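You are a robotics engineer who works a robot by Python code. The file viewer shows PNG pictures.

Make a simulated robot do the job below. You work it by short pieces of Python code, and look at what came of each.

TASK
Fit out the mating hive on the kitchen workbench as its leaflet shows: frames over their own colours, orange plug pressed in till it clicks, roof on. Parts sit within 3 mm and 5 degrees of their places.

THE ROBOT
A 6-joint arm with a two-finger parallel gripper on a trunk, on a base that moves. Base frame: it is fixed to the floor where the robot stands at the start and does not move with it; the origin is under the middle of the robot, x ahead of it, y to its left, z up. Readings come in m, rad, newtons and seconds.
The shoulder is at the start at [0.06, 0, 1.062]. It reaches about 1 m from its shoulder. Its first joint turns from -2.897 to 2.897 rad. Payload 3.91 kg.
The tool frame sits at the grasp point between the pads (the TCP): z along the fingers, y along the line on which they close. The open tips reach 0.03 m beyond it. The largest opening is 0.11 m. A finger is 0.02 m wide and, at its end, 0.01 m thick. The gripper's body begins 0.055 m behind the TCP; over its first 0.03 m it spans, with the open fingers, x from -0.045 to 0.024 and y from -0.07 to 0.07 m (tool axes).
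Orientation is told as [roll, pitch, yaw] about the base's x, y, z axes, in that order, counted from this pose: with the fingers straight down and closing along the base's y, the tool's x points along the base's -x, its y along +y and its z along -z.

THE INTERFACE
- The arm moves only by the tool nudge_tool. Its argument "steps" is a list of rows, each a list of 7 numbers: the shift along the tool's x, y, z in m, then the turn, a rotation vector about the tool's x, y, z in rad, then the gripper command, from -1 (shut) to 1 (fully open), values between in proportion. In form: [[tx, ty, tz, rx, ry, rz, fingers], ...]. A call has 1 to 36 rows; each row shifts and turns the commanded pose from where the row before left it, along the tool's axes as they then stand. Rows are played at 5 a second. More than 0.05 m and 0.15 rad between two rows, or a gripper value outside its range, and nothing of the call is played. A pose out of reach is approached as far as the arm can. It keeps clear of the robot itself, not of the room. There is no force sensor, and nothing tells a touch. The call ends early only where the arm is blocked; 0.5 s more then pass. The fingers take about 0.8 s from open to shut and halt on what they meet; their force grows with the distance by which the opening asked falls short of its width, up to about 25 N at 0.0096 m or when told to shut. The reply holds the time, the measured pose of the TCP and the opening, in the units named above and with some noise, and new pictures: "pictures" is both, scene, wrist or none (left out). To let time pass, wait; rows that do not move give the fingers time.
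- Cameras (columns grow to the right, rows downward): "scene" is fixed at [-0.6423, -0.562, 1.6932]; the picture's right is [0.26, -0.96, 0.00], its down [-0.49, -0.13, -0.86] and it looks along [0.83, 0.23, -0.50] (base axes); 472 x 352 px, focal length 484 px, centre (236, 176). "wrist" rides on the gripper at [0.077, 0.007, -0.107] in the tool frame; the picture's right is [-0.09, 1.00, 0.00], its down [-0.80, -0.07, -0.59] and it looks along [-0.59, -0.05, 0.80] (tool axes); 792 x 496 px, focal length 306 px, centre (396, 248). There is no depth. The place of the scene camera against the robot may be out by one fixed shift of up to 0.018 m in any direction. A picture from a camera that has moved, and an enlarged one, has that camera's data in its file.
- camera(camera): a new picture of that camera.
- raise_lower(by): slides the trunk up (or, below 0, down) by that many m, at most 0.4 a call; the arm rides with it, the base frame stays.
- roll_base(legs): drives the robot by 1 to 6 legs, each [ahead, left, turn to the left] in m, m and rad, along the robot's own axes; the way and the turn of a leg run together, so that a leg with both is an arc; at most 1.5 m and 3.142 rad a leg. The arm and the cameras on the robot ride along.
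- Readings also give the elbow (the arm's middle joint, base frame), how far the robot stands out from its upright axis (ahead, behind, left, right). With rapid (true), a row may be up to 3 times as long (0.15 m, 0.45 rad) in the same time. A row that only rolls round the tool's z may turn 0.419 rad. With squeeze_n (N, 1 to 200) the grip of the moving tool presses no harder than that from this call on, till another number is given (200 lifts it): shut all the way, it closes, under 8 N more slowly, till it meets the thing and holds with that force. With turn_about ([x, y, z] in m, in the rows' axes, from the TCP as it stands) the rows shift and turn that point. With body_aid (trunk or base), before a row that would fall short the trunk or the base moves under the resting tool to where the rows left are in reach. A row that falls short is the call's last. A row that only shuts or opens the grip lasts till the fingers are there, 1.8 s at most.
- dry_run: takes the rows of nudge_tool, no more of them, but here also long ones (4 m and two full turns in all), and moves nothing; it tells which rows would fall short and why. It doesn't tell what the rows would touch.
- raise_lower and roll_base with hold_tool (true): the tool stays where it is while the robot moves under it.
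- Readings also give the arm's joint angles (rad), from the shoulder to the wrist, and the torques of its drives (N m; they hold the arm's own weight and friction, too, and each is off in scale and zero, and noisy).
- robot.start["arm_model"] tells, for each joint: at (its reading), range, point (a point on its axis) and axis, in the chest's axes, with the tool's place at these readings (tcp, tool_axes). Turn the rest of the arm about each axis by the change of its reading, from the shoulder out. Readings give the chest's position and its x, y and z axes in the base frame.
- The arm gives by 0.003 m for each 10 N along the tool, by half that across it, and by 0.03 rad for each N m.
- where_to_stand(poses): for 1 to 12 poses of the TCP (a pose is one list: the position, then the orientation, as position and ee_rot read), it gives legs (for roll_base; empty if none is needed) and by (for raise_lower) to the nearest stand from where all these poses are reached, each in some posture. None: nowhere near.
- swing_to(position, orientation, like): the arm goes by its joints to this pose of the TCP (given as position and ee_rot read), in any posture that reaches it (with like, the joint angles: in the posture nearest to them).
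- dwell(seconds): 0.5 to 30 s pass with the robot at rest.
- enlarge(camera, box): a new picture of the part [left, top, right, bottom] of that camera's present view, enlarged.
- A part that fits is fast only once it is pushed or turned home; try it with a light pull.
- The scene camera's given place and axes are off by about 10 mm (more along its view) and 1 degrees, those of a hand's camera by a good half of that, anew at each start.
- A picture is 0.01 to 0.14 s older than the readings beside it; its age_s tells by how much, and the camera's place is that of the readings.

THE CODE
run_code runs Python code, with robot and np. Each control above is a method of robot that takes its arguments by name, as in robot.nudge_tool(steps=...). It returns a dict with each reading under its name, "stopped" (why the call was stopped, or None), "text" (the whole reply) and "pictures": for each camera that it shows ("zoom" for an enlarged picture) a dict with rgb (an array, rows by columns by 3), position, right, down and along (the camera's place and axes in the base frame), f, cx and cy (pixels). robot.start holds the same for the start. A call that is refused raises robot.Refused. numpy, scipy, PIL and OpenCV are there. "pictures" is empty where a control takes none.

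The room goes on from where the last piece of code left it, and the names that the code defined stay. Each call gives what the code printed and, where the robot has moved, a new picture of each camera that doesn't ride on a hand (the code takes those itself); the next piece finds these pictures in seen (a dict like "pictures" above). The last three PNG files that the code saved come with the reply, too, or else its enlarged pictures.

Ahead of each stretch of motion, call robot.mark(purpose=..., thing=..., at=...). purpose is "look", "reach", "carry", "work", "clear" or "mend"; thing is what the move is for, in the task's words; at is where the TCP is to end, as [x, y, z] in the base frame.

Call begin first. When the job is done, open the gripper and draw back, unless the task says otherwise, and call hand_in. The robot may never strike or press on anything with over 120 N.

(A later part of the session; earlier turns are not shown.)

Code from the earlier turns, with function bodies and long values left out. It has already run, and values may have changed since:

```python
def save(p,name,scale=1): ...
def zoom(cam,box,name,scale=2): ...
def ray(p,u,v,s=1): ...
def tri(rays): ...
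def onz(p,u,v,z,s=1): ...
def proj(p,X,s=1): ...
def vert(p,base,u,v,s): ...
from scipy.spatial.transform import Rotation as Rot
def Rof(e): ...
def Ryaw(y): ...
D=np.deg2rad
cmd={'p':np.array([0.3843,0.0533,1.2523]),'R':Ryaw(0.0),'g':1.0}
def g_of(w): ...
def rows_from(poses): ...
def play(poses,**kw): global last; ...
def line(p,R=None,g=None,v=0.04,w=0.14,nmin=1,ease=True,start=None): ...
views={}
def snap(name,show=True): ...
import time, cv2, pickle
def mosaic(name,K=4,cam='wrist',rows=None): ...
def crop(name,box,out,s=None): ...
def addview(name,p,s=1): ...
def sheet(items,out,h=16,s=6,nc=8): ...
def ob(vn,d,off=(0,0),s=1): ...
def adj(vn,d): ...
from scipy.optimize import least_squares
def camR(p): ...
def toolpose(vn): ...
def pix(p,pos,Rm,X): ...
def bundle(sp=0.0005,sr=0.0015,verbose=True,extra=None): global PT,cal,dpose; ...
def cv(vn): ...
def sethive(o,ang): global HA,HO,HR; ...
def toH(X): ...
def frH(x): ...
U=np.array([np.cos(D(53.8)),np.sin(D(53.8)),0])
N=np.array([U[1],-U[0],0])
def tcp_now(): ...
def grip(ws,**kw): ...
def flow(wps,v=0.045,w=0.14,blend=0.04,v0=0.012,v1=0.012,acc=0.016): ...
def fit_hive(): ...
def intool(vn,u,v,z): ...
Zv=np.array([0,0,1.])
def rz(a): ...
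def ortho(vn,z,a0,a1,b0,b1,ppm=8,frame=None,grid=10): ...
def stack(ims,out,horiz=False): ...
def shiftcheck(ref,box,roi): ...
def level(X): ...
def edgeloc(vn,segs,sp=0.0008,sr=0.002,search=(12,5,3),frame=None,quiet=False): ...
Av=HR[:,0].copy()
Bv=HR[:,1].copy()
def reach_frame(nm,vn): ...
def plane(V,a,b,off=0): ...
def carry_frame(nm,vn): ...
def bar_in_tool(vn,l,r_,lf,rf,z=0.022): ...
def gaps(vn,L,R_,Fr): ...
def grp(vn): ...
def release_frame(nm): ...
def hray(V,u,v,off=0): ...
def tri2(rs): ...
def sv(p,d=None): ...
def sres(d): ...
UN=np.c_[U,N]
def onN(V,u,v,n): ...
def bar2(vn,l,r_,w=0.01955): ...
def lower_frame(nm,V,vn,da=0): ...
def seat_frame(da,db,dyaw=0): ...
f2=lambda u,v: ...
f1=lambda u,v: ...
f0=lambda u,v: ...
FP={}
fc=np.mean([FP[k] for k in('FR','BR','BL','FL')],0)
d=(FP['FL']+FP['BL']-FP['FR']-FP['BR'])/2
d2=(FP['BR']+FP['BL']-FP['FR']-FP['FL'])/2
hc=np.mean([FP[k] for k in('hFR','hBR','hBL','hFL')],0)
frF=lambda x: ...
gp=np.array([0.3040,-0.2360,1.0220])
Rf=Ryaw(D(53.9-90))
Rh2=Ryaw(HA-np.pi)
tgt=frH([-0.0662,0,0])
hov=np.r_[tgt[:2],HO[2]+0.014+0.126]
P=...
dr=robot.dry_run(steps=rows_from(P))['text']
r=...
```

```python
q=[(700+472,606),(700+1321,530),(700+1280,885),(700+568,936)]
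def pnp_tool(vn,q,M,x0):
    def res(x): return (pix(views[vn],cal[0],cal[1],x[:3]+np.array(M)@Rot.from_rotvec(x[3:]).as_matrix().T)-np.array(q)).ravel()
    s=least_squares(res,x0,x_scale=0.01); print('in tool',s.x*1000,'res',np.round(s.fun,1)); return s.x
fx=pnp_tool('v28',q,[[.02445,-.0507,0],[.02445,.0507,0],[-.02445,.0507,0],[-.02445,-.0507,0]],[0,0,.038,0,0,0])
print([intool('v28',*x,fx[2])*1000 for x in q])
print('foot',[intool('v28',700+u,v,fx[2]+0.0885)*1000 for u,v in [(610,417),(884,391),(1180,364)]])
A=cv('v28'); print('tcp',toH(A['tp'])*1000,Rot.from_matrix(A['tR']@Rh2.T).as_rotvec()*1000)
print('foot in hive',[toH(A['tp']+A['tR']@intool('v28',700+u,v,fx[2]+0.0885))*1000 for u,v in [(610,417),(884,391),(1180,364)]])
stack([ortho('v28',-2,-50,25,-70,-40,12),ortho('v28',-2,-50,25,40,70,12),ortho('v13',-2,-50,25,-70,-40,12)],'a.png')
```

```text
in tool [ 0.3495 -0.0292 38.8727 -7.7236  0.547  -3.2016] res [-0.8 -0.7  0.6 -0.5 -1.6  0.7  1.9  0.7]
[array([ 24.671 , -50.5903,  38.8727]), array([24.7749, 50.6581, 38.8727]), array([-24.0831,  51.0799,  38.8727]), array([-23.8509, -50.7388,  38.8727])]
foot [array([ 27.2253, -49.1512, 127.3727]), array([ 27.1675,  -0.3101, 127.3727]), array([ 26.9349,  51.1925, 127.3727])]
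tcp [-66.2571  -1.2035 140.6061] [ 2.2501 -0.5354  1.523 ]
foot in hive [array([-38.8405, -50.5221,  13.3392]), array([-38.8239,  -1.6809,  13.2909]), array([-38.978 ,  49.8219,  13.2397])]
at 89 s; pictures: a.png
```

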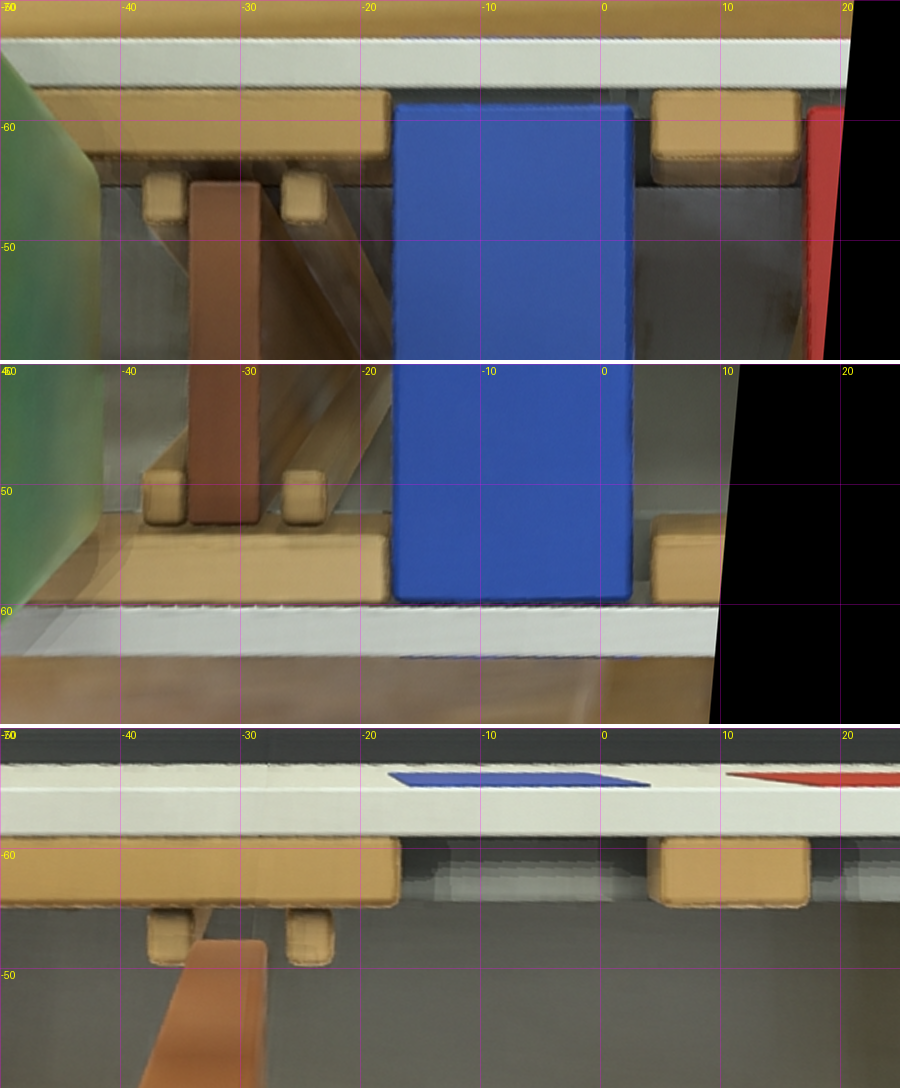

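```python
r=play(line(cmd['p']-0.0008*Av-0.0006*Bv-0.0115*Zv,v=0.008,nmin=2))
m=mosaic('v29')
def foot(vn):
    A=cv(vn); print('tcp',toH(A['tp'])*1000,Rot.from_matrix(A['tR']@Rh2.T).as_rotvec()*1000)
    F=[toH(A['tp']+A['tR']@intool('v28',700+u,v,fx[2]+0.0885))*1000 for u,v in [(610,417),(884,391),(1180,364)]]; print('foot in hive',F)
    z=F[1][2]
    stack([ortho(vn,0,-55,5,-70,-40,12),ortho(vn,0,-55,5,40,70,12)],'a.png')
foot('v29')
Z=zoom('scene',[140,110,220,180],'b.png',2.5); addview('s29',Z,2.5)
```

```text
t 90.3 n 3 pos [0.4821, -0.0911, 1.1596] rot [-0.001, 0.0, -2.242] w 0.0097 err mm [ 0.2  0.2 -2.2] mrad [0.6 0.8 3.5] stopped None
   q [0.063, 0.307, 0.0, 1.463, 0.0, 1.37, 2.18] tau [0.61, -14.72, 0.01, -9.9, -1.23, 0.15, -0.06] chest [0.0014, -0.0004, 1.0616]
tcp [-65.8918  -1.2836 128.6569] [1.6075 1.6125 1.4413]
foot in hive [array([-38.706 , -50.7622,   1.4026]), array([-38.6934,  -1.9212,   1.2921]), array([-38.8518,  49.5815,   1.1754])]
at 90 s; pictures: scene, a.png, b.png
```

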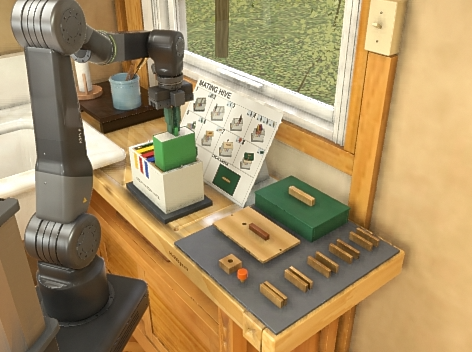

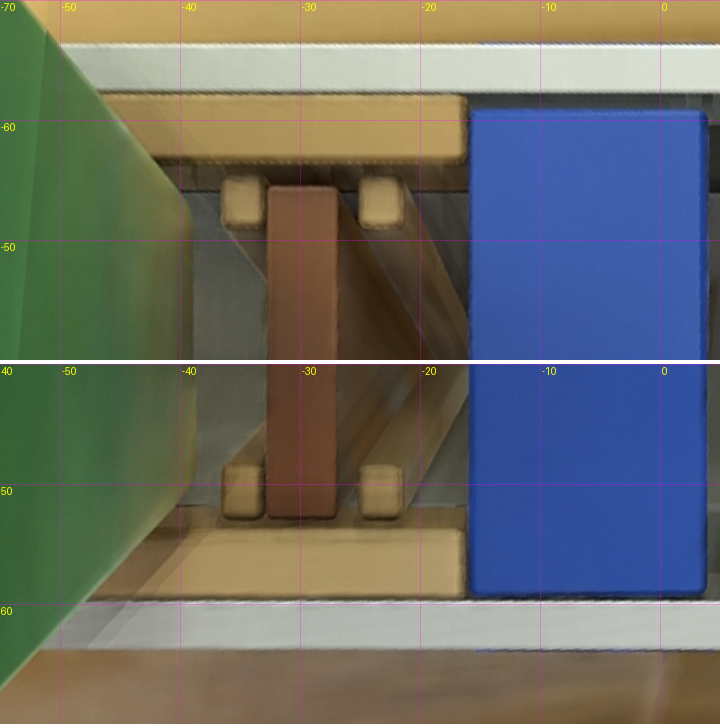

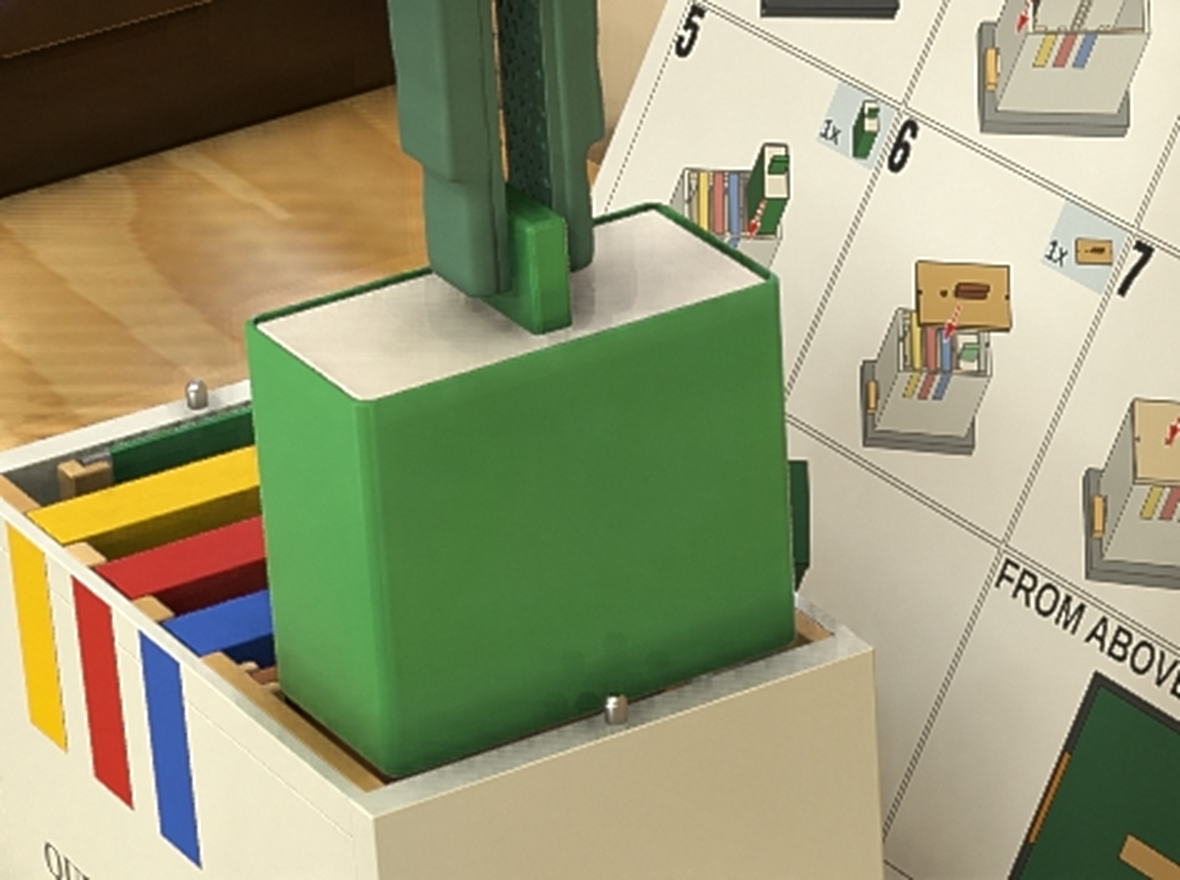

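```python
r=play(line(cmd['p']+0.0001*Av-0.012*Zv,v=0.005))
Z=zoom('scene',[140,110,220,180],'b.png',1.5)
print(r['position'][2]-cmd['p'][2])
p=snap('v30',False); sc=np.abs(p['rgb'][150:230,300:350].astype(float)).mean()
if not r['stopped'] and r['position'][2]-cmd['p'][2]<0.002 and r['joint torques'][3]<-8:
    r=play(flow([(np.r_[cmd['p'][:2],HO[2]+0.0088],None,None)],v=0.02,v0=0.010,v1=0.003,acc=0.006))
    m=mosaic('v31'); crop('v31',(400,0,2800,1200),'a.png',0.7)
```

```text
t 91.5 n 4 pos [0.4811, -0.0922, 1.1492] rot [-0.001, 0.0, -2.242] w 0.0097 err mm [-0.8 -1.  -0.6] mrad [0.6 0.8 3.5] stopped None
   q [0.063, 0.318, 0.0, 1.484, 0.002, 1.339, 2.18] tau [0.32, -14.79, -0.05, -10.01, -1.21, 0.01, -0.05] chest [0.0015, -0.0005, 1.0616]
-0.0006399988946095281
t 93.6 n 8 pos [0.4819, -0.0918, 1.0421] rot [-0.001, 0.0, -2.242] w 0.0097 err mm [-0.  -0.6 -0. ] mrad [0.6 0.8 3.5] stopped None
   q [0.063, 0.445, 0.0, 1.651, 0.0, 1.044, 2.18] tau [-0.64, -16.44, 0.13, -7.54, -0.93, 0.1, 0.01] chest [0.0016, -0.0004, 1.0616]
at 94 s; pictures: scene, b.png, a.png
```

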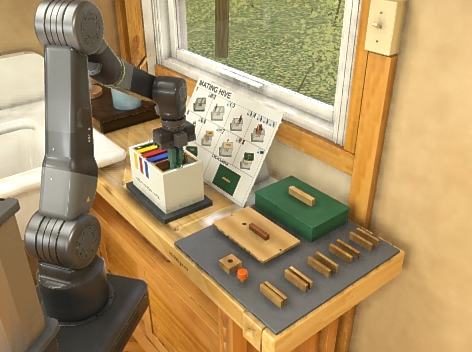

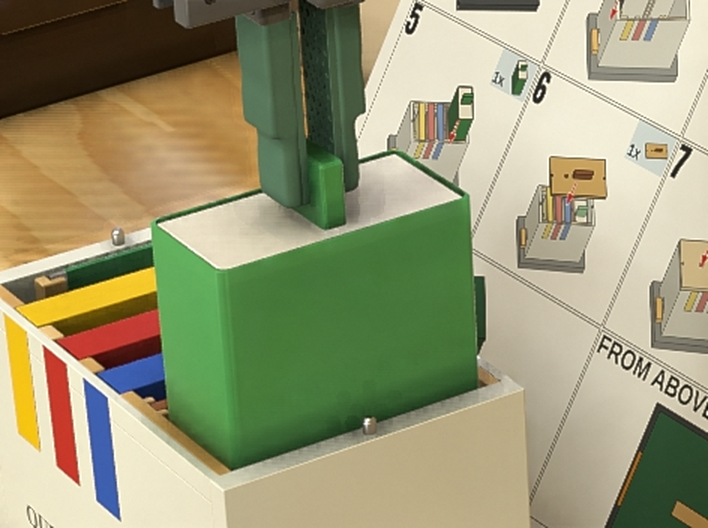

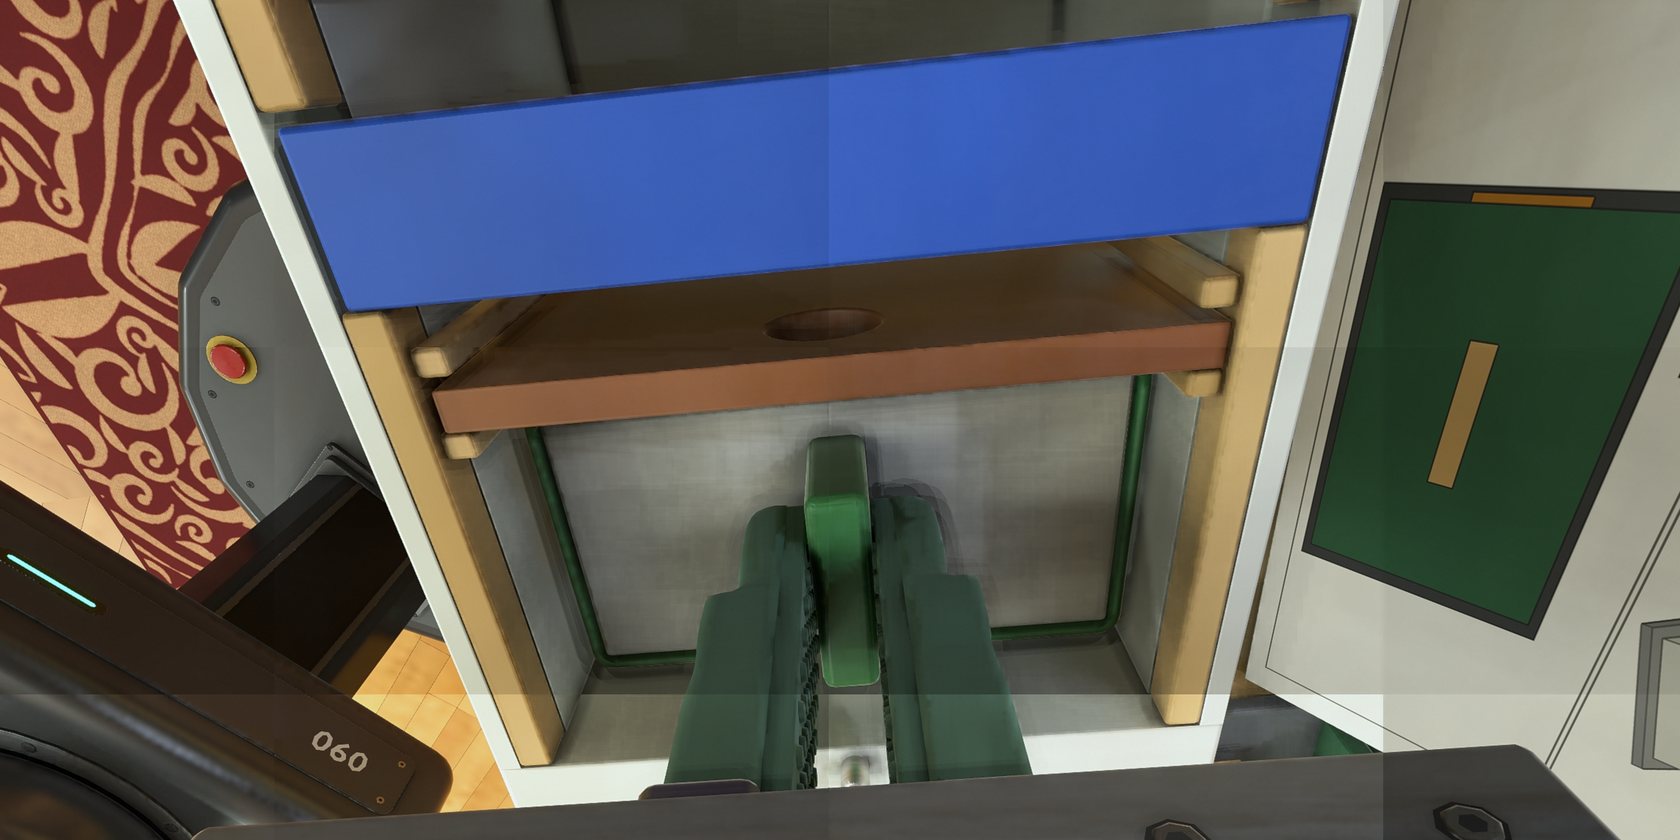

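```python
robot.mark(purpose='clear',thing='feeder (green box, leaflet step 5)',at=[float(cmd['p'][0]),float(cmd['p'][1]),1.10])
r=grip([0.022])
m=mosaic('v32'); crop('v32',(900,300,2300,1200),'c.png',1)
print([pix(views['v32'],cal[0],cal[1],intool('v28',*x,fx[2]))-(900,300) for x in q])
cbc=(PT['cbpL']+PT['cbpR'])/2; d=PT['cbpL']-PT['cbpR']; cba=np.arctan2(d[1],d[0]); print(cbc,np.linalg.norm(d),np.degrees(cba))
Uc=np.array([np.cos(cba),np.sin(cba),0]); Nc=np.array([Uc[1],-Uc[0],0])
print({k:np.round((PT[k]-cbc)@np.c_[Uc,Nc,Zv]*1000,1) for k in('cbh','cbBL','cbBR','cbFR')})
frC=lambda x: cbc+np.asarray(x)@np.array([Uc,Nc,Zv])
stack([ortho(v,z,-50,60,-20,20,8,frame=frC) for z in (0,14) for v in('v2','v0p')],'a.png')
b=onz(sv('sb'),783,371,cbc[2]); t=vert(sv('sb'),b,783,341,1); print((b-cbc)@np.c_[Uc,Nc,Zv],(t-cbc)@np.c_[Uc,Nc,Zv])
Z=zoom('scene',[205,200,305,270],'b.png',2.5); addview('s32',Z,2.5)
```

```text
t 94.3 n 1 pos [0.4829, -0.0922, 1.0416] rot [-0.003, -0.001, -2.243] w 0.0218 err mm [ 1.  -1.  -0.5] mrad [1.1 3.  2.5] stopped None
   q [0.063, 0.447, 0.0, 1.651, 0.0, 1.044, 2.18] tau [0.33, -14.08, -0.07, -6.11, -0.78, 0.04, -0.05] chest [0.0013, -0.0004, 1.0616]
[array([272., 306.]), array([1121.,  230.]), array([1080.,  585.]), array([368., 636.])]
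[ 0.3808 -0.3479  0.912 ] 0.19880699207614333 53.69572012247564
{'cbh': array([45. , -0.3,  0.3]), 'cbBL': array([104.9,  65.2,  -0.1]), 'cbBR': array([-105.1,   65.6,   -0.1]), 'cbFR': array([-104.6,  -64.7,   -0.1])}
[-0.0472 -0.0028  0.    ] [-0.0468 -0.0031  0.0133]
at 94 s; pictures: scene, c.png, a.png, b.png
```

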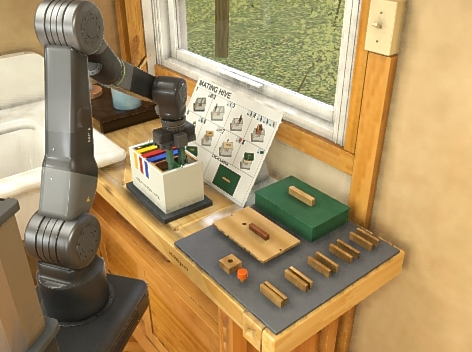

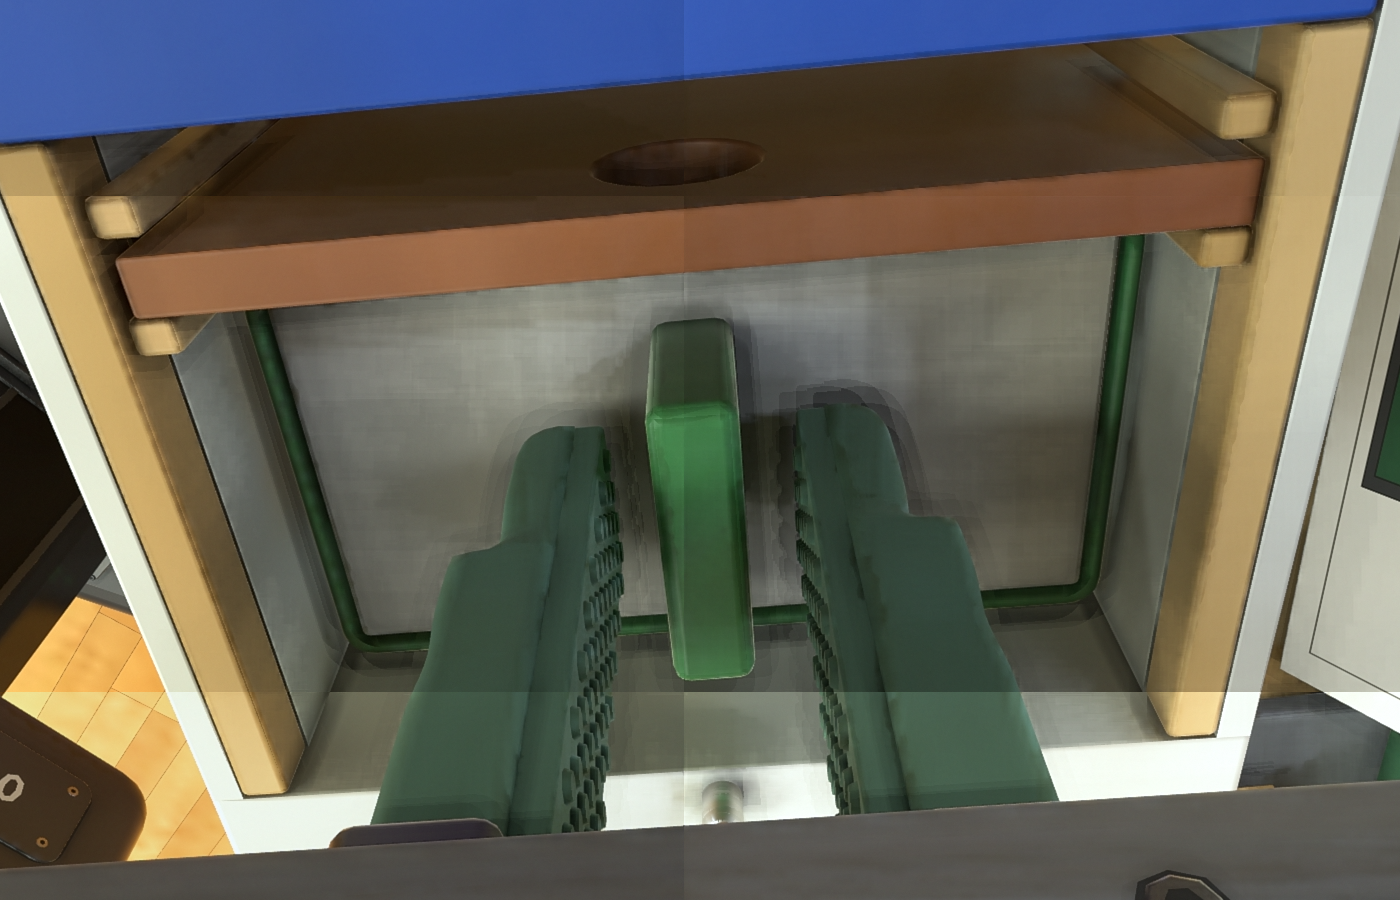

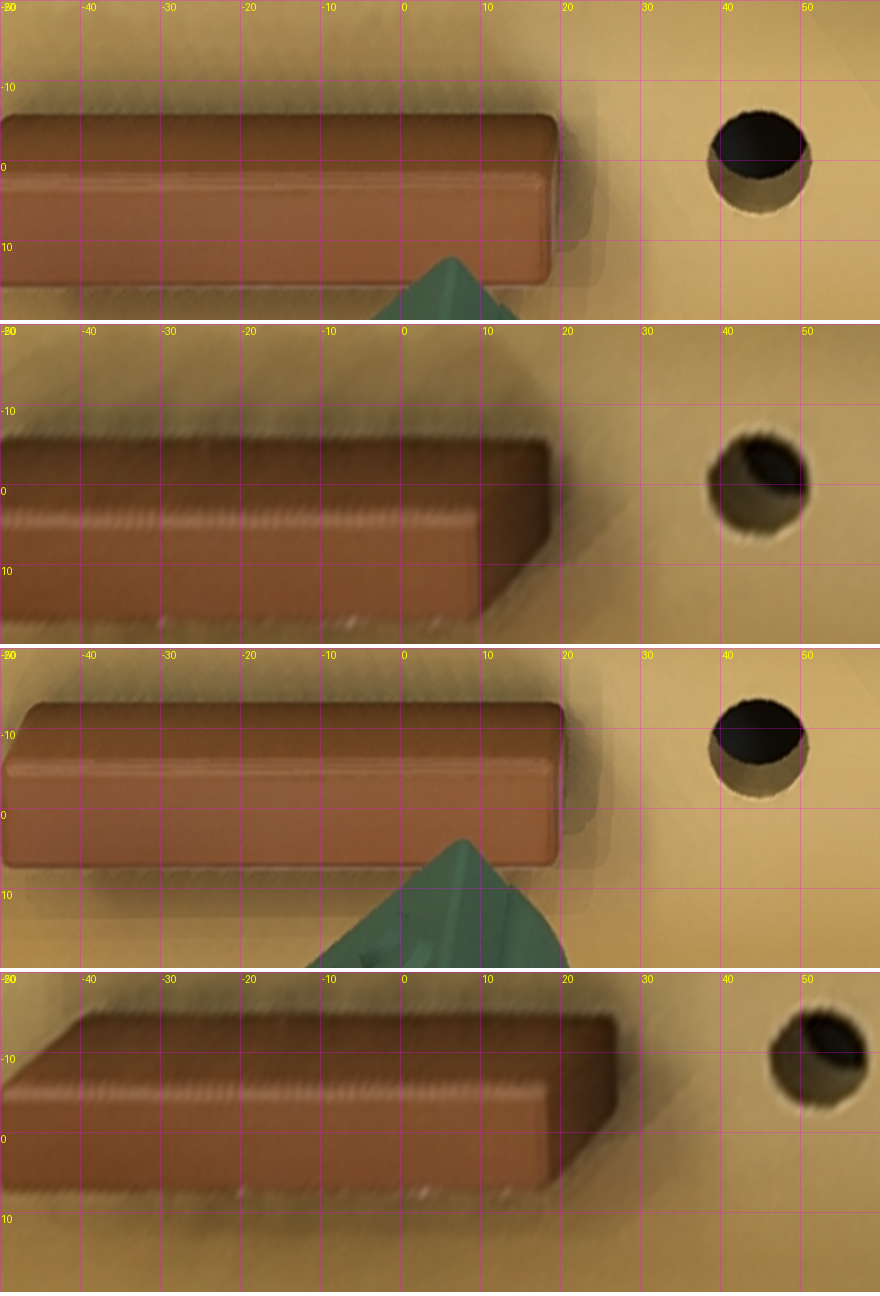

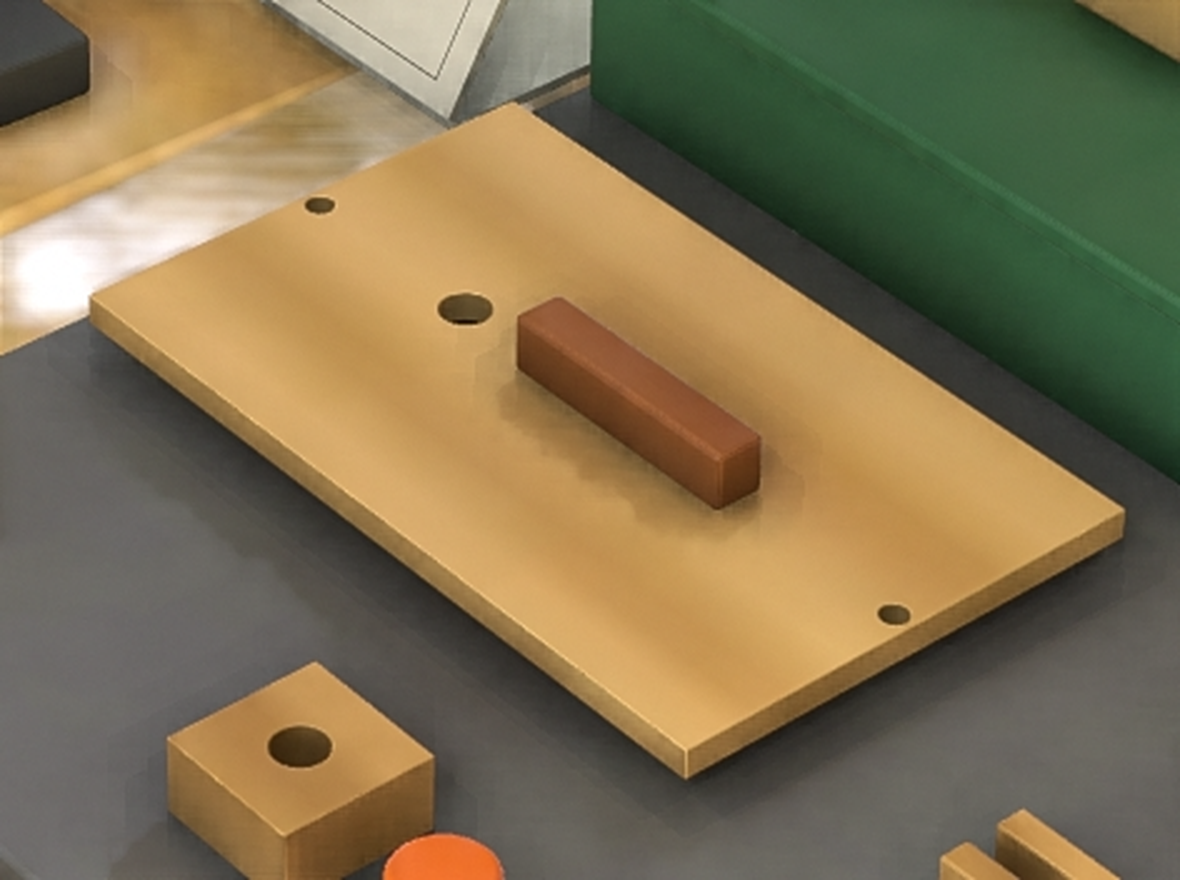

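```python
gp=np.r_[cbc[:2]+0.0003*Nc[:2],0.9448]; Rc_=Ryaw(cba-np.pi)
robot.mark(purpose='reach',thing='cover board (leaflet step 6)',at=[float(x) for x in gp])
P=flow([(np.r_[cmd['p'][:2],1.11],None,None),(np.r_[gp[:2],1.04],Rc_,g_of(0.034)),(gp,None,None)],blend=0.03,v0=0.010,v1=0.005,acc=0.012)
print(np.array([toH(p) for p,_,_ in P[:7]])*1000); dr=robot.dry_run(steps=rows_from(P))['text']; print(dr)
if 'every row' in dr:
    r=play(P); m=mosaic('v33'); crop('v33',(0,0,3168,1200),'a.png',0.6)
Z=zoom('scene',[125,125,205,195],'b.png',2); addview('s33',Z,2)
```

```text
[[ -66.9      -0.6      18.7273]
 [ -66.9      -0.6      40.5674]
 [ -78.0328    2.8477   69.6639]
 [-119.6828   15.746    62.6453]
 [-161.0466   28.5557   51.6626]
 [-202.4104   41.3654   40.6799]
 [-243.7741   54.1752   29.6972]]
every row is in reach
t 98.0 n 13 pos [0.3825, -0.3485, 0.9432] rot [0.0, -0.005, -2.202] w 0.034 err mm [ 1.5 -0.4 -1.6] mrad [-4.   3.   2.4] stopped None
   q [0.684, 0.684, 0.0, 1.616, -0.005, 0.84, 1.522] tau [0.71, -18.11, 0.14, -5.06, -0.7, 0.12, -0.05] chest [0.0007, -0.0008, 1.061]
at 98 s; pictures: scene, a.png, b.png
```

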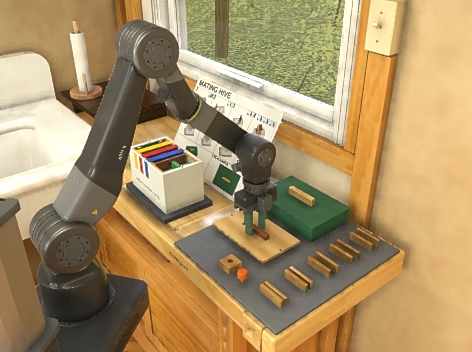

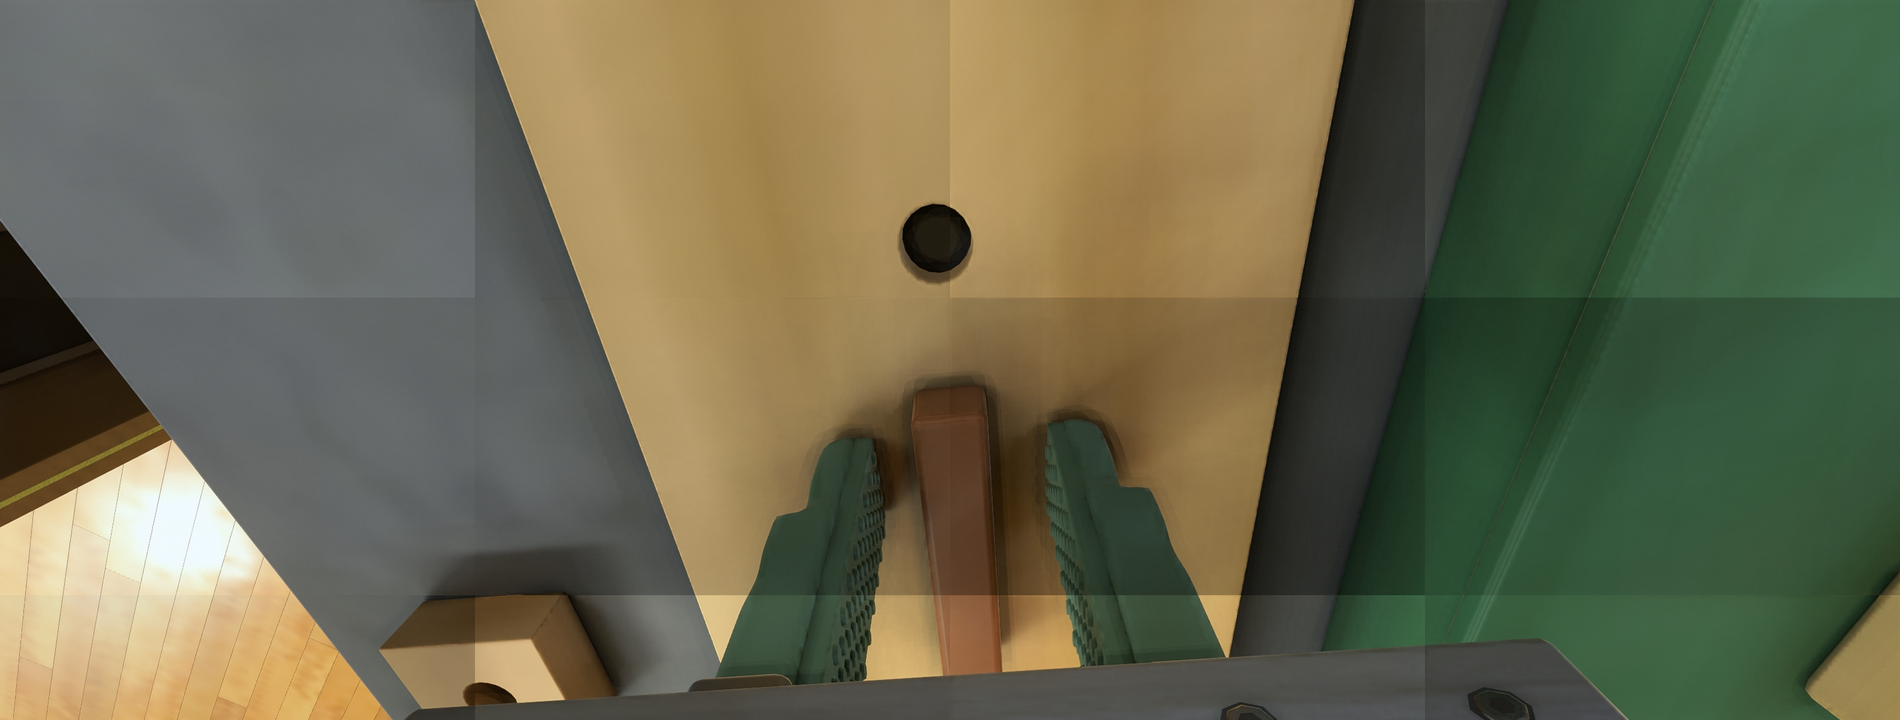

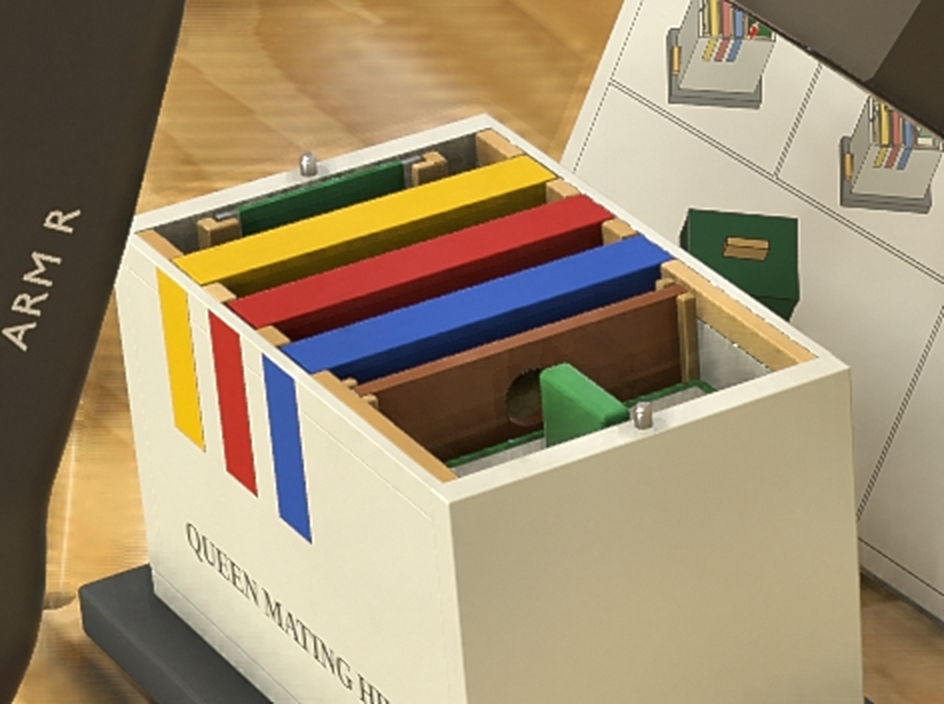

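```python
p1=cmd['p']-0.001*Nc
r=play([(p1,cmd['R'],g_of(0.018)),(p1,cmd['R'],-1)])
m=mosaic('v34')
hov=np.r_[HO[:2],HO[2]+0.013+0.007+0.0325]
P=flow([(np.r_[cmd['p'][:2],1.115],None,None),(np.r_[HO[:2]-0.01*U[:2],1.115],Rh2,None),(hov,None,None)],blend=0.05,v0=0.006,v1=0.005,acc=0.012)
dr=robot.dry_run(steps=rows_from(P))['text']; print(dr)
if 0.010<r['gripper_width']<0.016 and 'every row' in dr:
    robot.mark(purpose='carry',thing='cover board (leaflet step 6)',at=[float(HO[0]),float(HO[1]),float(HO[2]+0.0395)])
    r=play(P); m=mosaic('v35'); crop('v35',(0,0,3168,1200),'a.png',0.6)
    Z=zoom('scene',[125,125,205,195],'b.png',3); addview('s35',Z,3)
```

```text
t 98.7 n 2 pos [0.3816, -0.3485, 0.9436] rot [-0.004, -0.004, -2.202] w 0.0135 err mm [ 1.4 -1.  -1.2] mrad [-0.9  5.6  2.4] stopped None
   q [0.684, 0.684, 0.0, 1.618, -0.005, 0.84, 1.52] tau [0.18, -18.63, -0.07, -5.22, -0.77, 0.13, -0.01] chest [0.0006, -0.0008, 1.061]
every row is in reach
t 103.0 n 16 pos [0.5247, -0.0391, 1.0849] rot [-0.006, -0.002, -2.244] w 0.0135 err mm [ 0.5  0.2 -0.9] mrad [2.2 5.9 1.5] stopped None
   q [-0.054, 0.457, 0.0, 1.492, 0.002, 1.196, 2.297] tau [0.15, -16.29, 0.0, -7.57, -0.96, 0.09, 0.0] chest [0.001, 0.0009, 1.0622]
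at 103 s; pictures: scene, a.png, b.png
```

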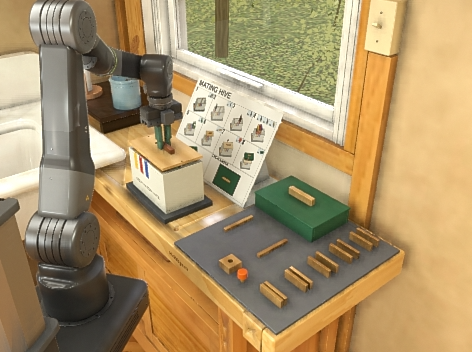

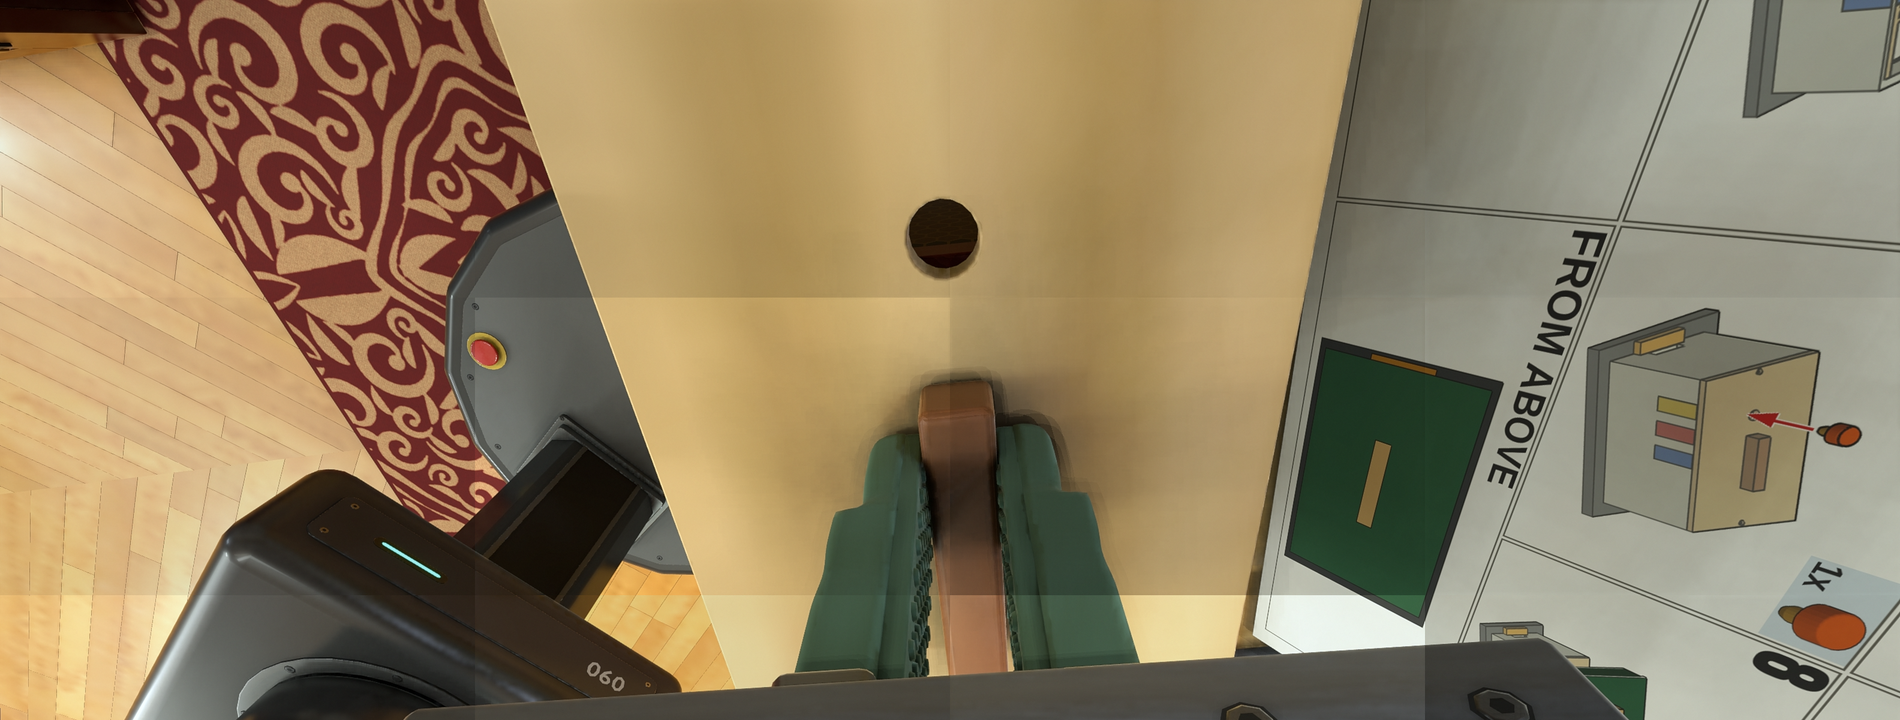

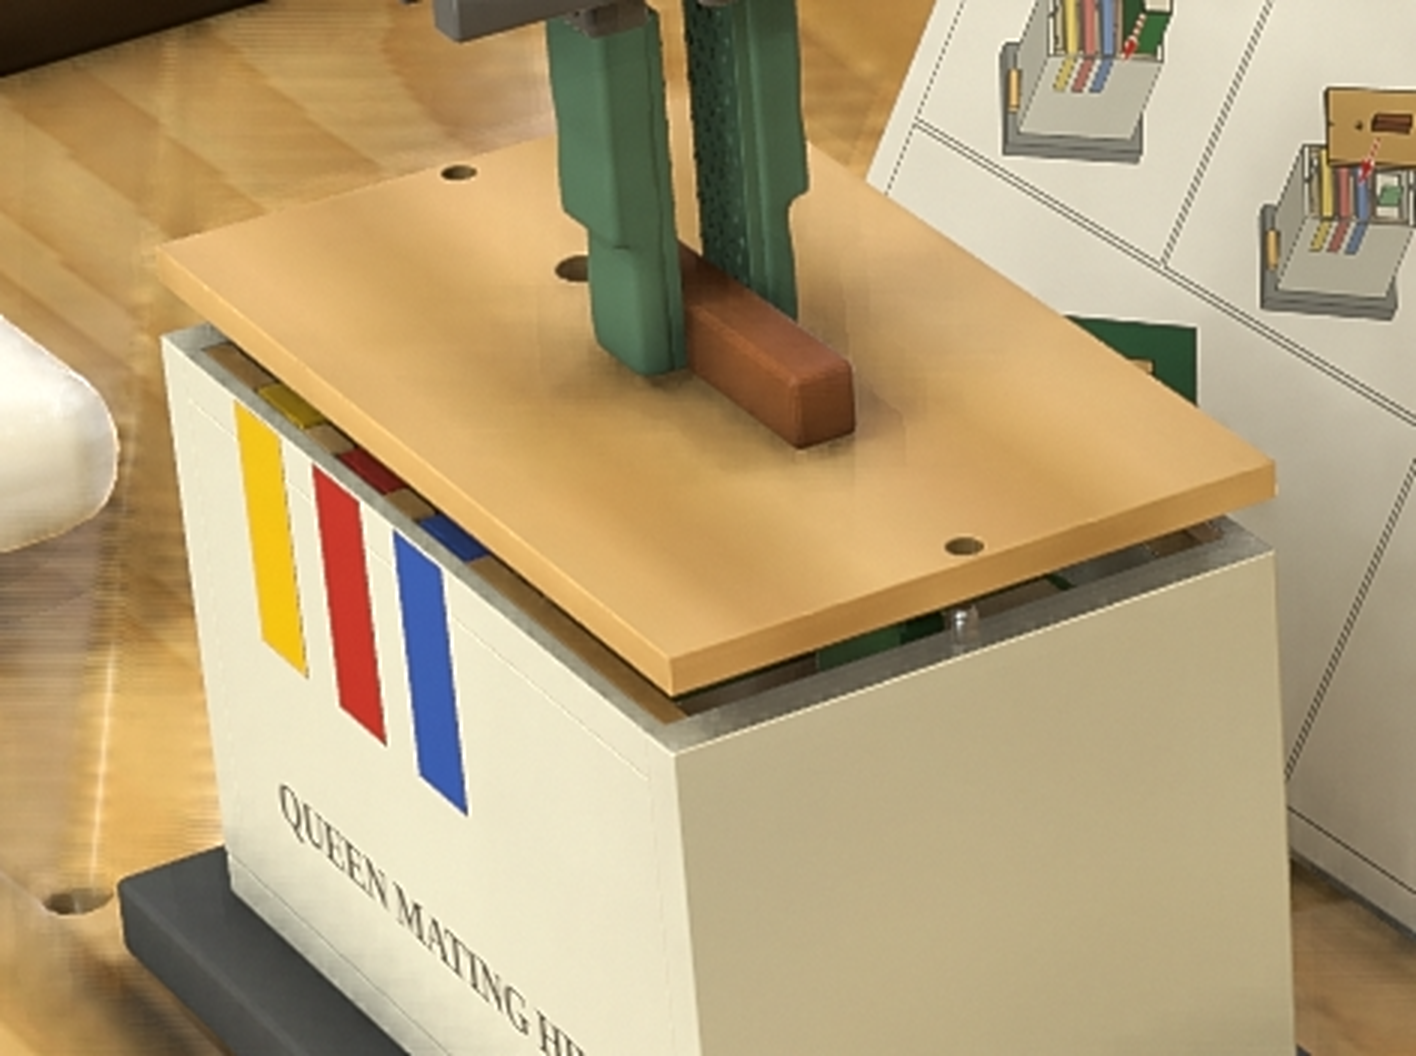

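```python
LF={'v6':{'bp':(1284,801),'tp':(1278,974),'tm':(985,1006),'bm':(1009,835)},'v13':{'bm':(1339,849),'tm':(1336,1022)},'v18':{'bm':(1263,870),'tm':(1256,1049)},'v22':{'bm':(1173,878),'tm':(1161,1056)},'v25':{'bm':(1081,883),'tm':(1062,1061)},
'v28':{'bp':(2121,205),'tp':(2373,204),'tm':(2275,653),'bm':(2077,596)},'v35':{'bp':(1322/.6,337/.6),'tp':(1503/.6,382/.6),'tm':(1424/.6,627/.6),'bm':(1285/.6,555/.6)},
'v31':{'bp':(400+1384/.7,182/.7),'tm':(400+1534/.7,640/.7),'bm':(400+1302/.7,550/.7)}}
def subpix(vn,u,v,w=7):
    g=cv2.cvtColor(views[vn]['rgb'],cv2.COLOR_RGB2GRAY); c=np.array([[[u-.5,v-.5]]],np.float32)
    cv2.cornerSubPix(g,c,(w,w),(-1,-1),(3,40,0.01)); return tuple(c[0,0]+.5)
for vn in LF:
    for k in LF[vn]: LF[vn][k]=subpix(vn,*LF[vn][k])
sheet([(k,vn,*uv) for vn in LF for k,uv in LF[vn].items()],'a.png',h=14,s=6,nc=8)
from scipy.ndimage import map_coordinates
def edgepts(vn,a,b,n=30,S=6):
    G=cv2.GaussianBlur(views[vn]['rgb'].astype(np.float32),(0,0),0.8); a=np.array(a,float);b=np.array(b,float); t=(b-a)/np.linalg.norm(b-a); nn=np.array([-t[1],t[0]]); out=[]
    for x in np.linspace(0,1,n):
        s=np.arange(-S,S+.01,.25); c=a+(b-a)*x+s[:,None]*nn
        pr=np.stack([map_coordinates(G[...,k],[c[:,1]-.5,c[:,0]-.5],order=1) for k in range(3)],1)
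        gr=np.linalg.norm(pr[4:]-pr[:-4],axis=1); out.append(c[gr.argmax()+2])
    return np.array(out)
def board_in_tool(vn,L,R_,W=0.130):
    l=edgepts(vn,*L); r_=edgepts(vn,*R_)
    z=0.032
    for _ in range(3):
        pl=np.array([intool(vn,*x,z) for x in l]); pr=np.array([intool(vn,*x,z) for x in r_])
        fl=least_squares(lambda c:(c[0]+c[1]*pl[:,0]-pl[:,1])/1e-4,[-W/2,0],loss='cauchy').x; fr=least_squares(lambda c:(c[0]+c[1]*pr[:,0]-pr[:,1])/1e-4,[W/2,0],loss='cauchy').x
        z=cal[0][2]+(z-cal[0][2])*W/(fr[0]-fl[0])
    print('left',fl*1000,'right',fr*1000,'z',z*1000); return fl,fr,z
fl,fr,zb=board_in_tool('v35',((490/.6,12/.6),(730/.6,672/.6)),((1360/.6,12/.6),(1237/.6,640/.6)))
crop('v35',(1490,310,1660,480),'b.png',5)
```

```text
left [-64.9572   0.4983] right [65.0428  1.4386] z 32.751094924738055
at 103 s; pictures: a.png, b.png
```

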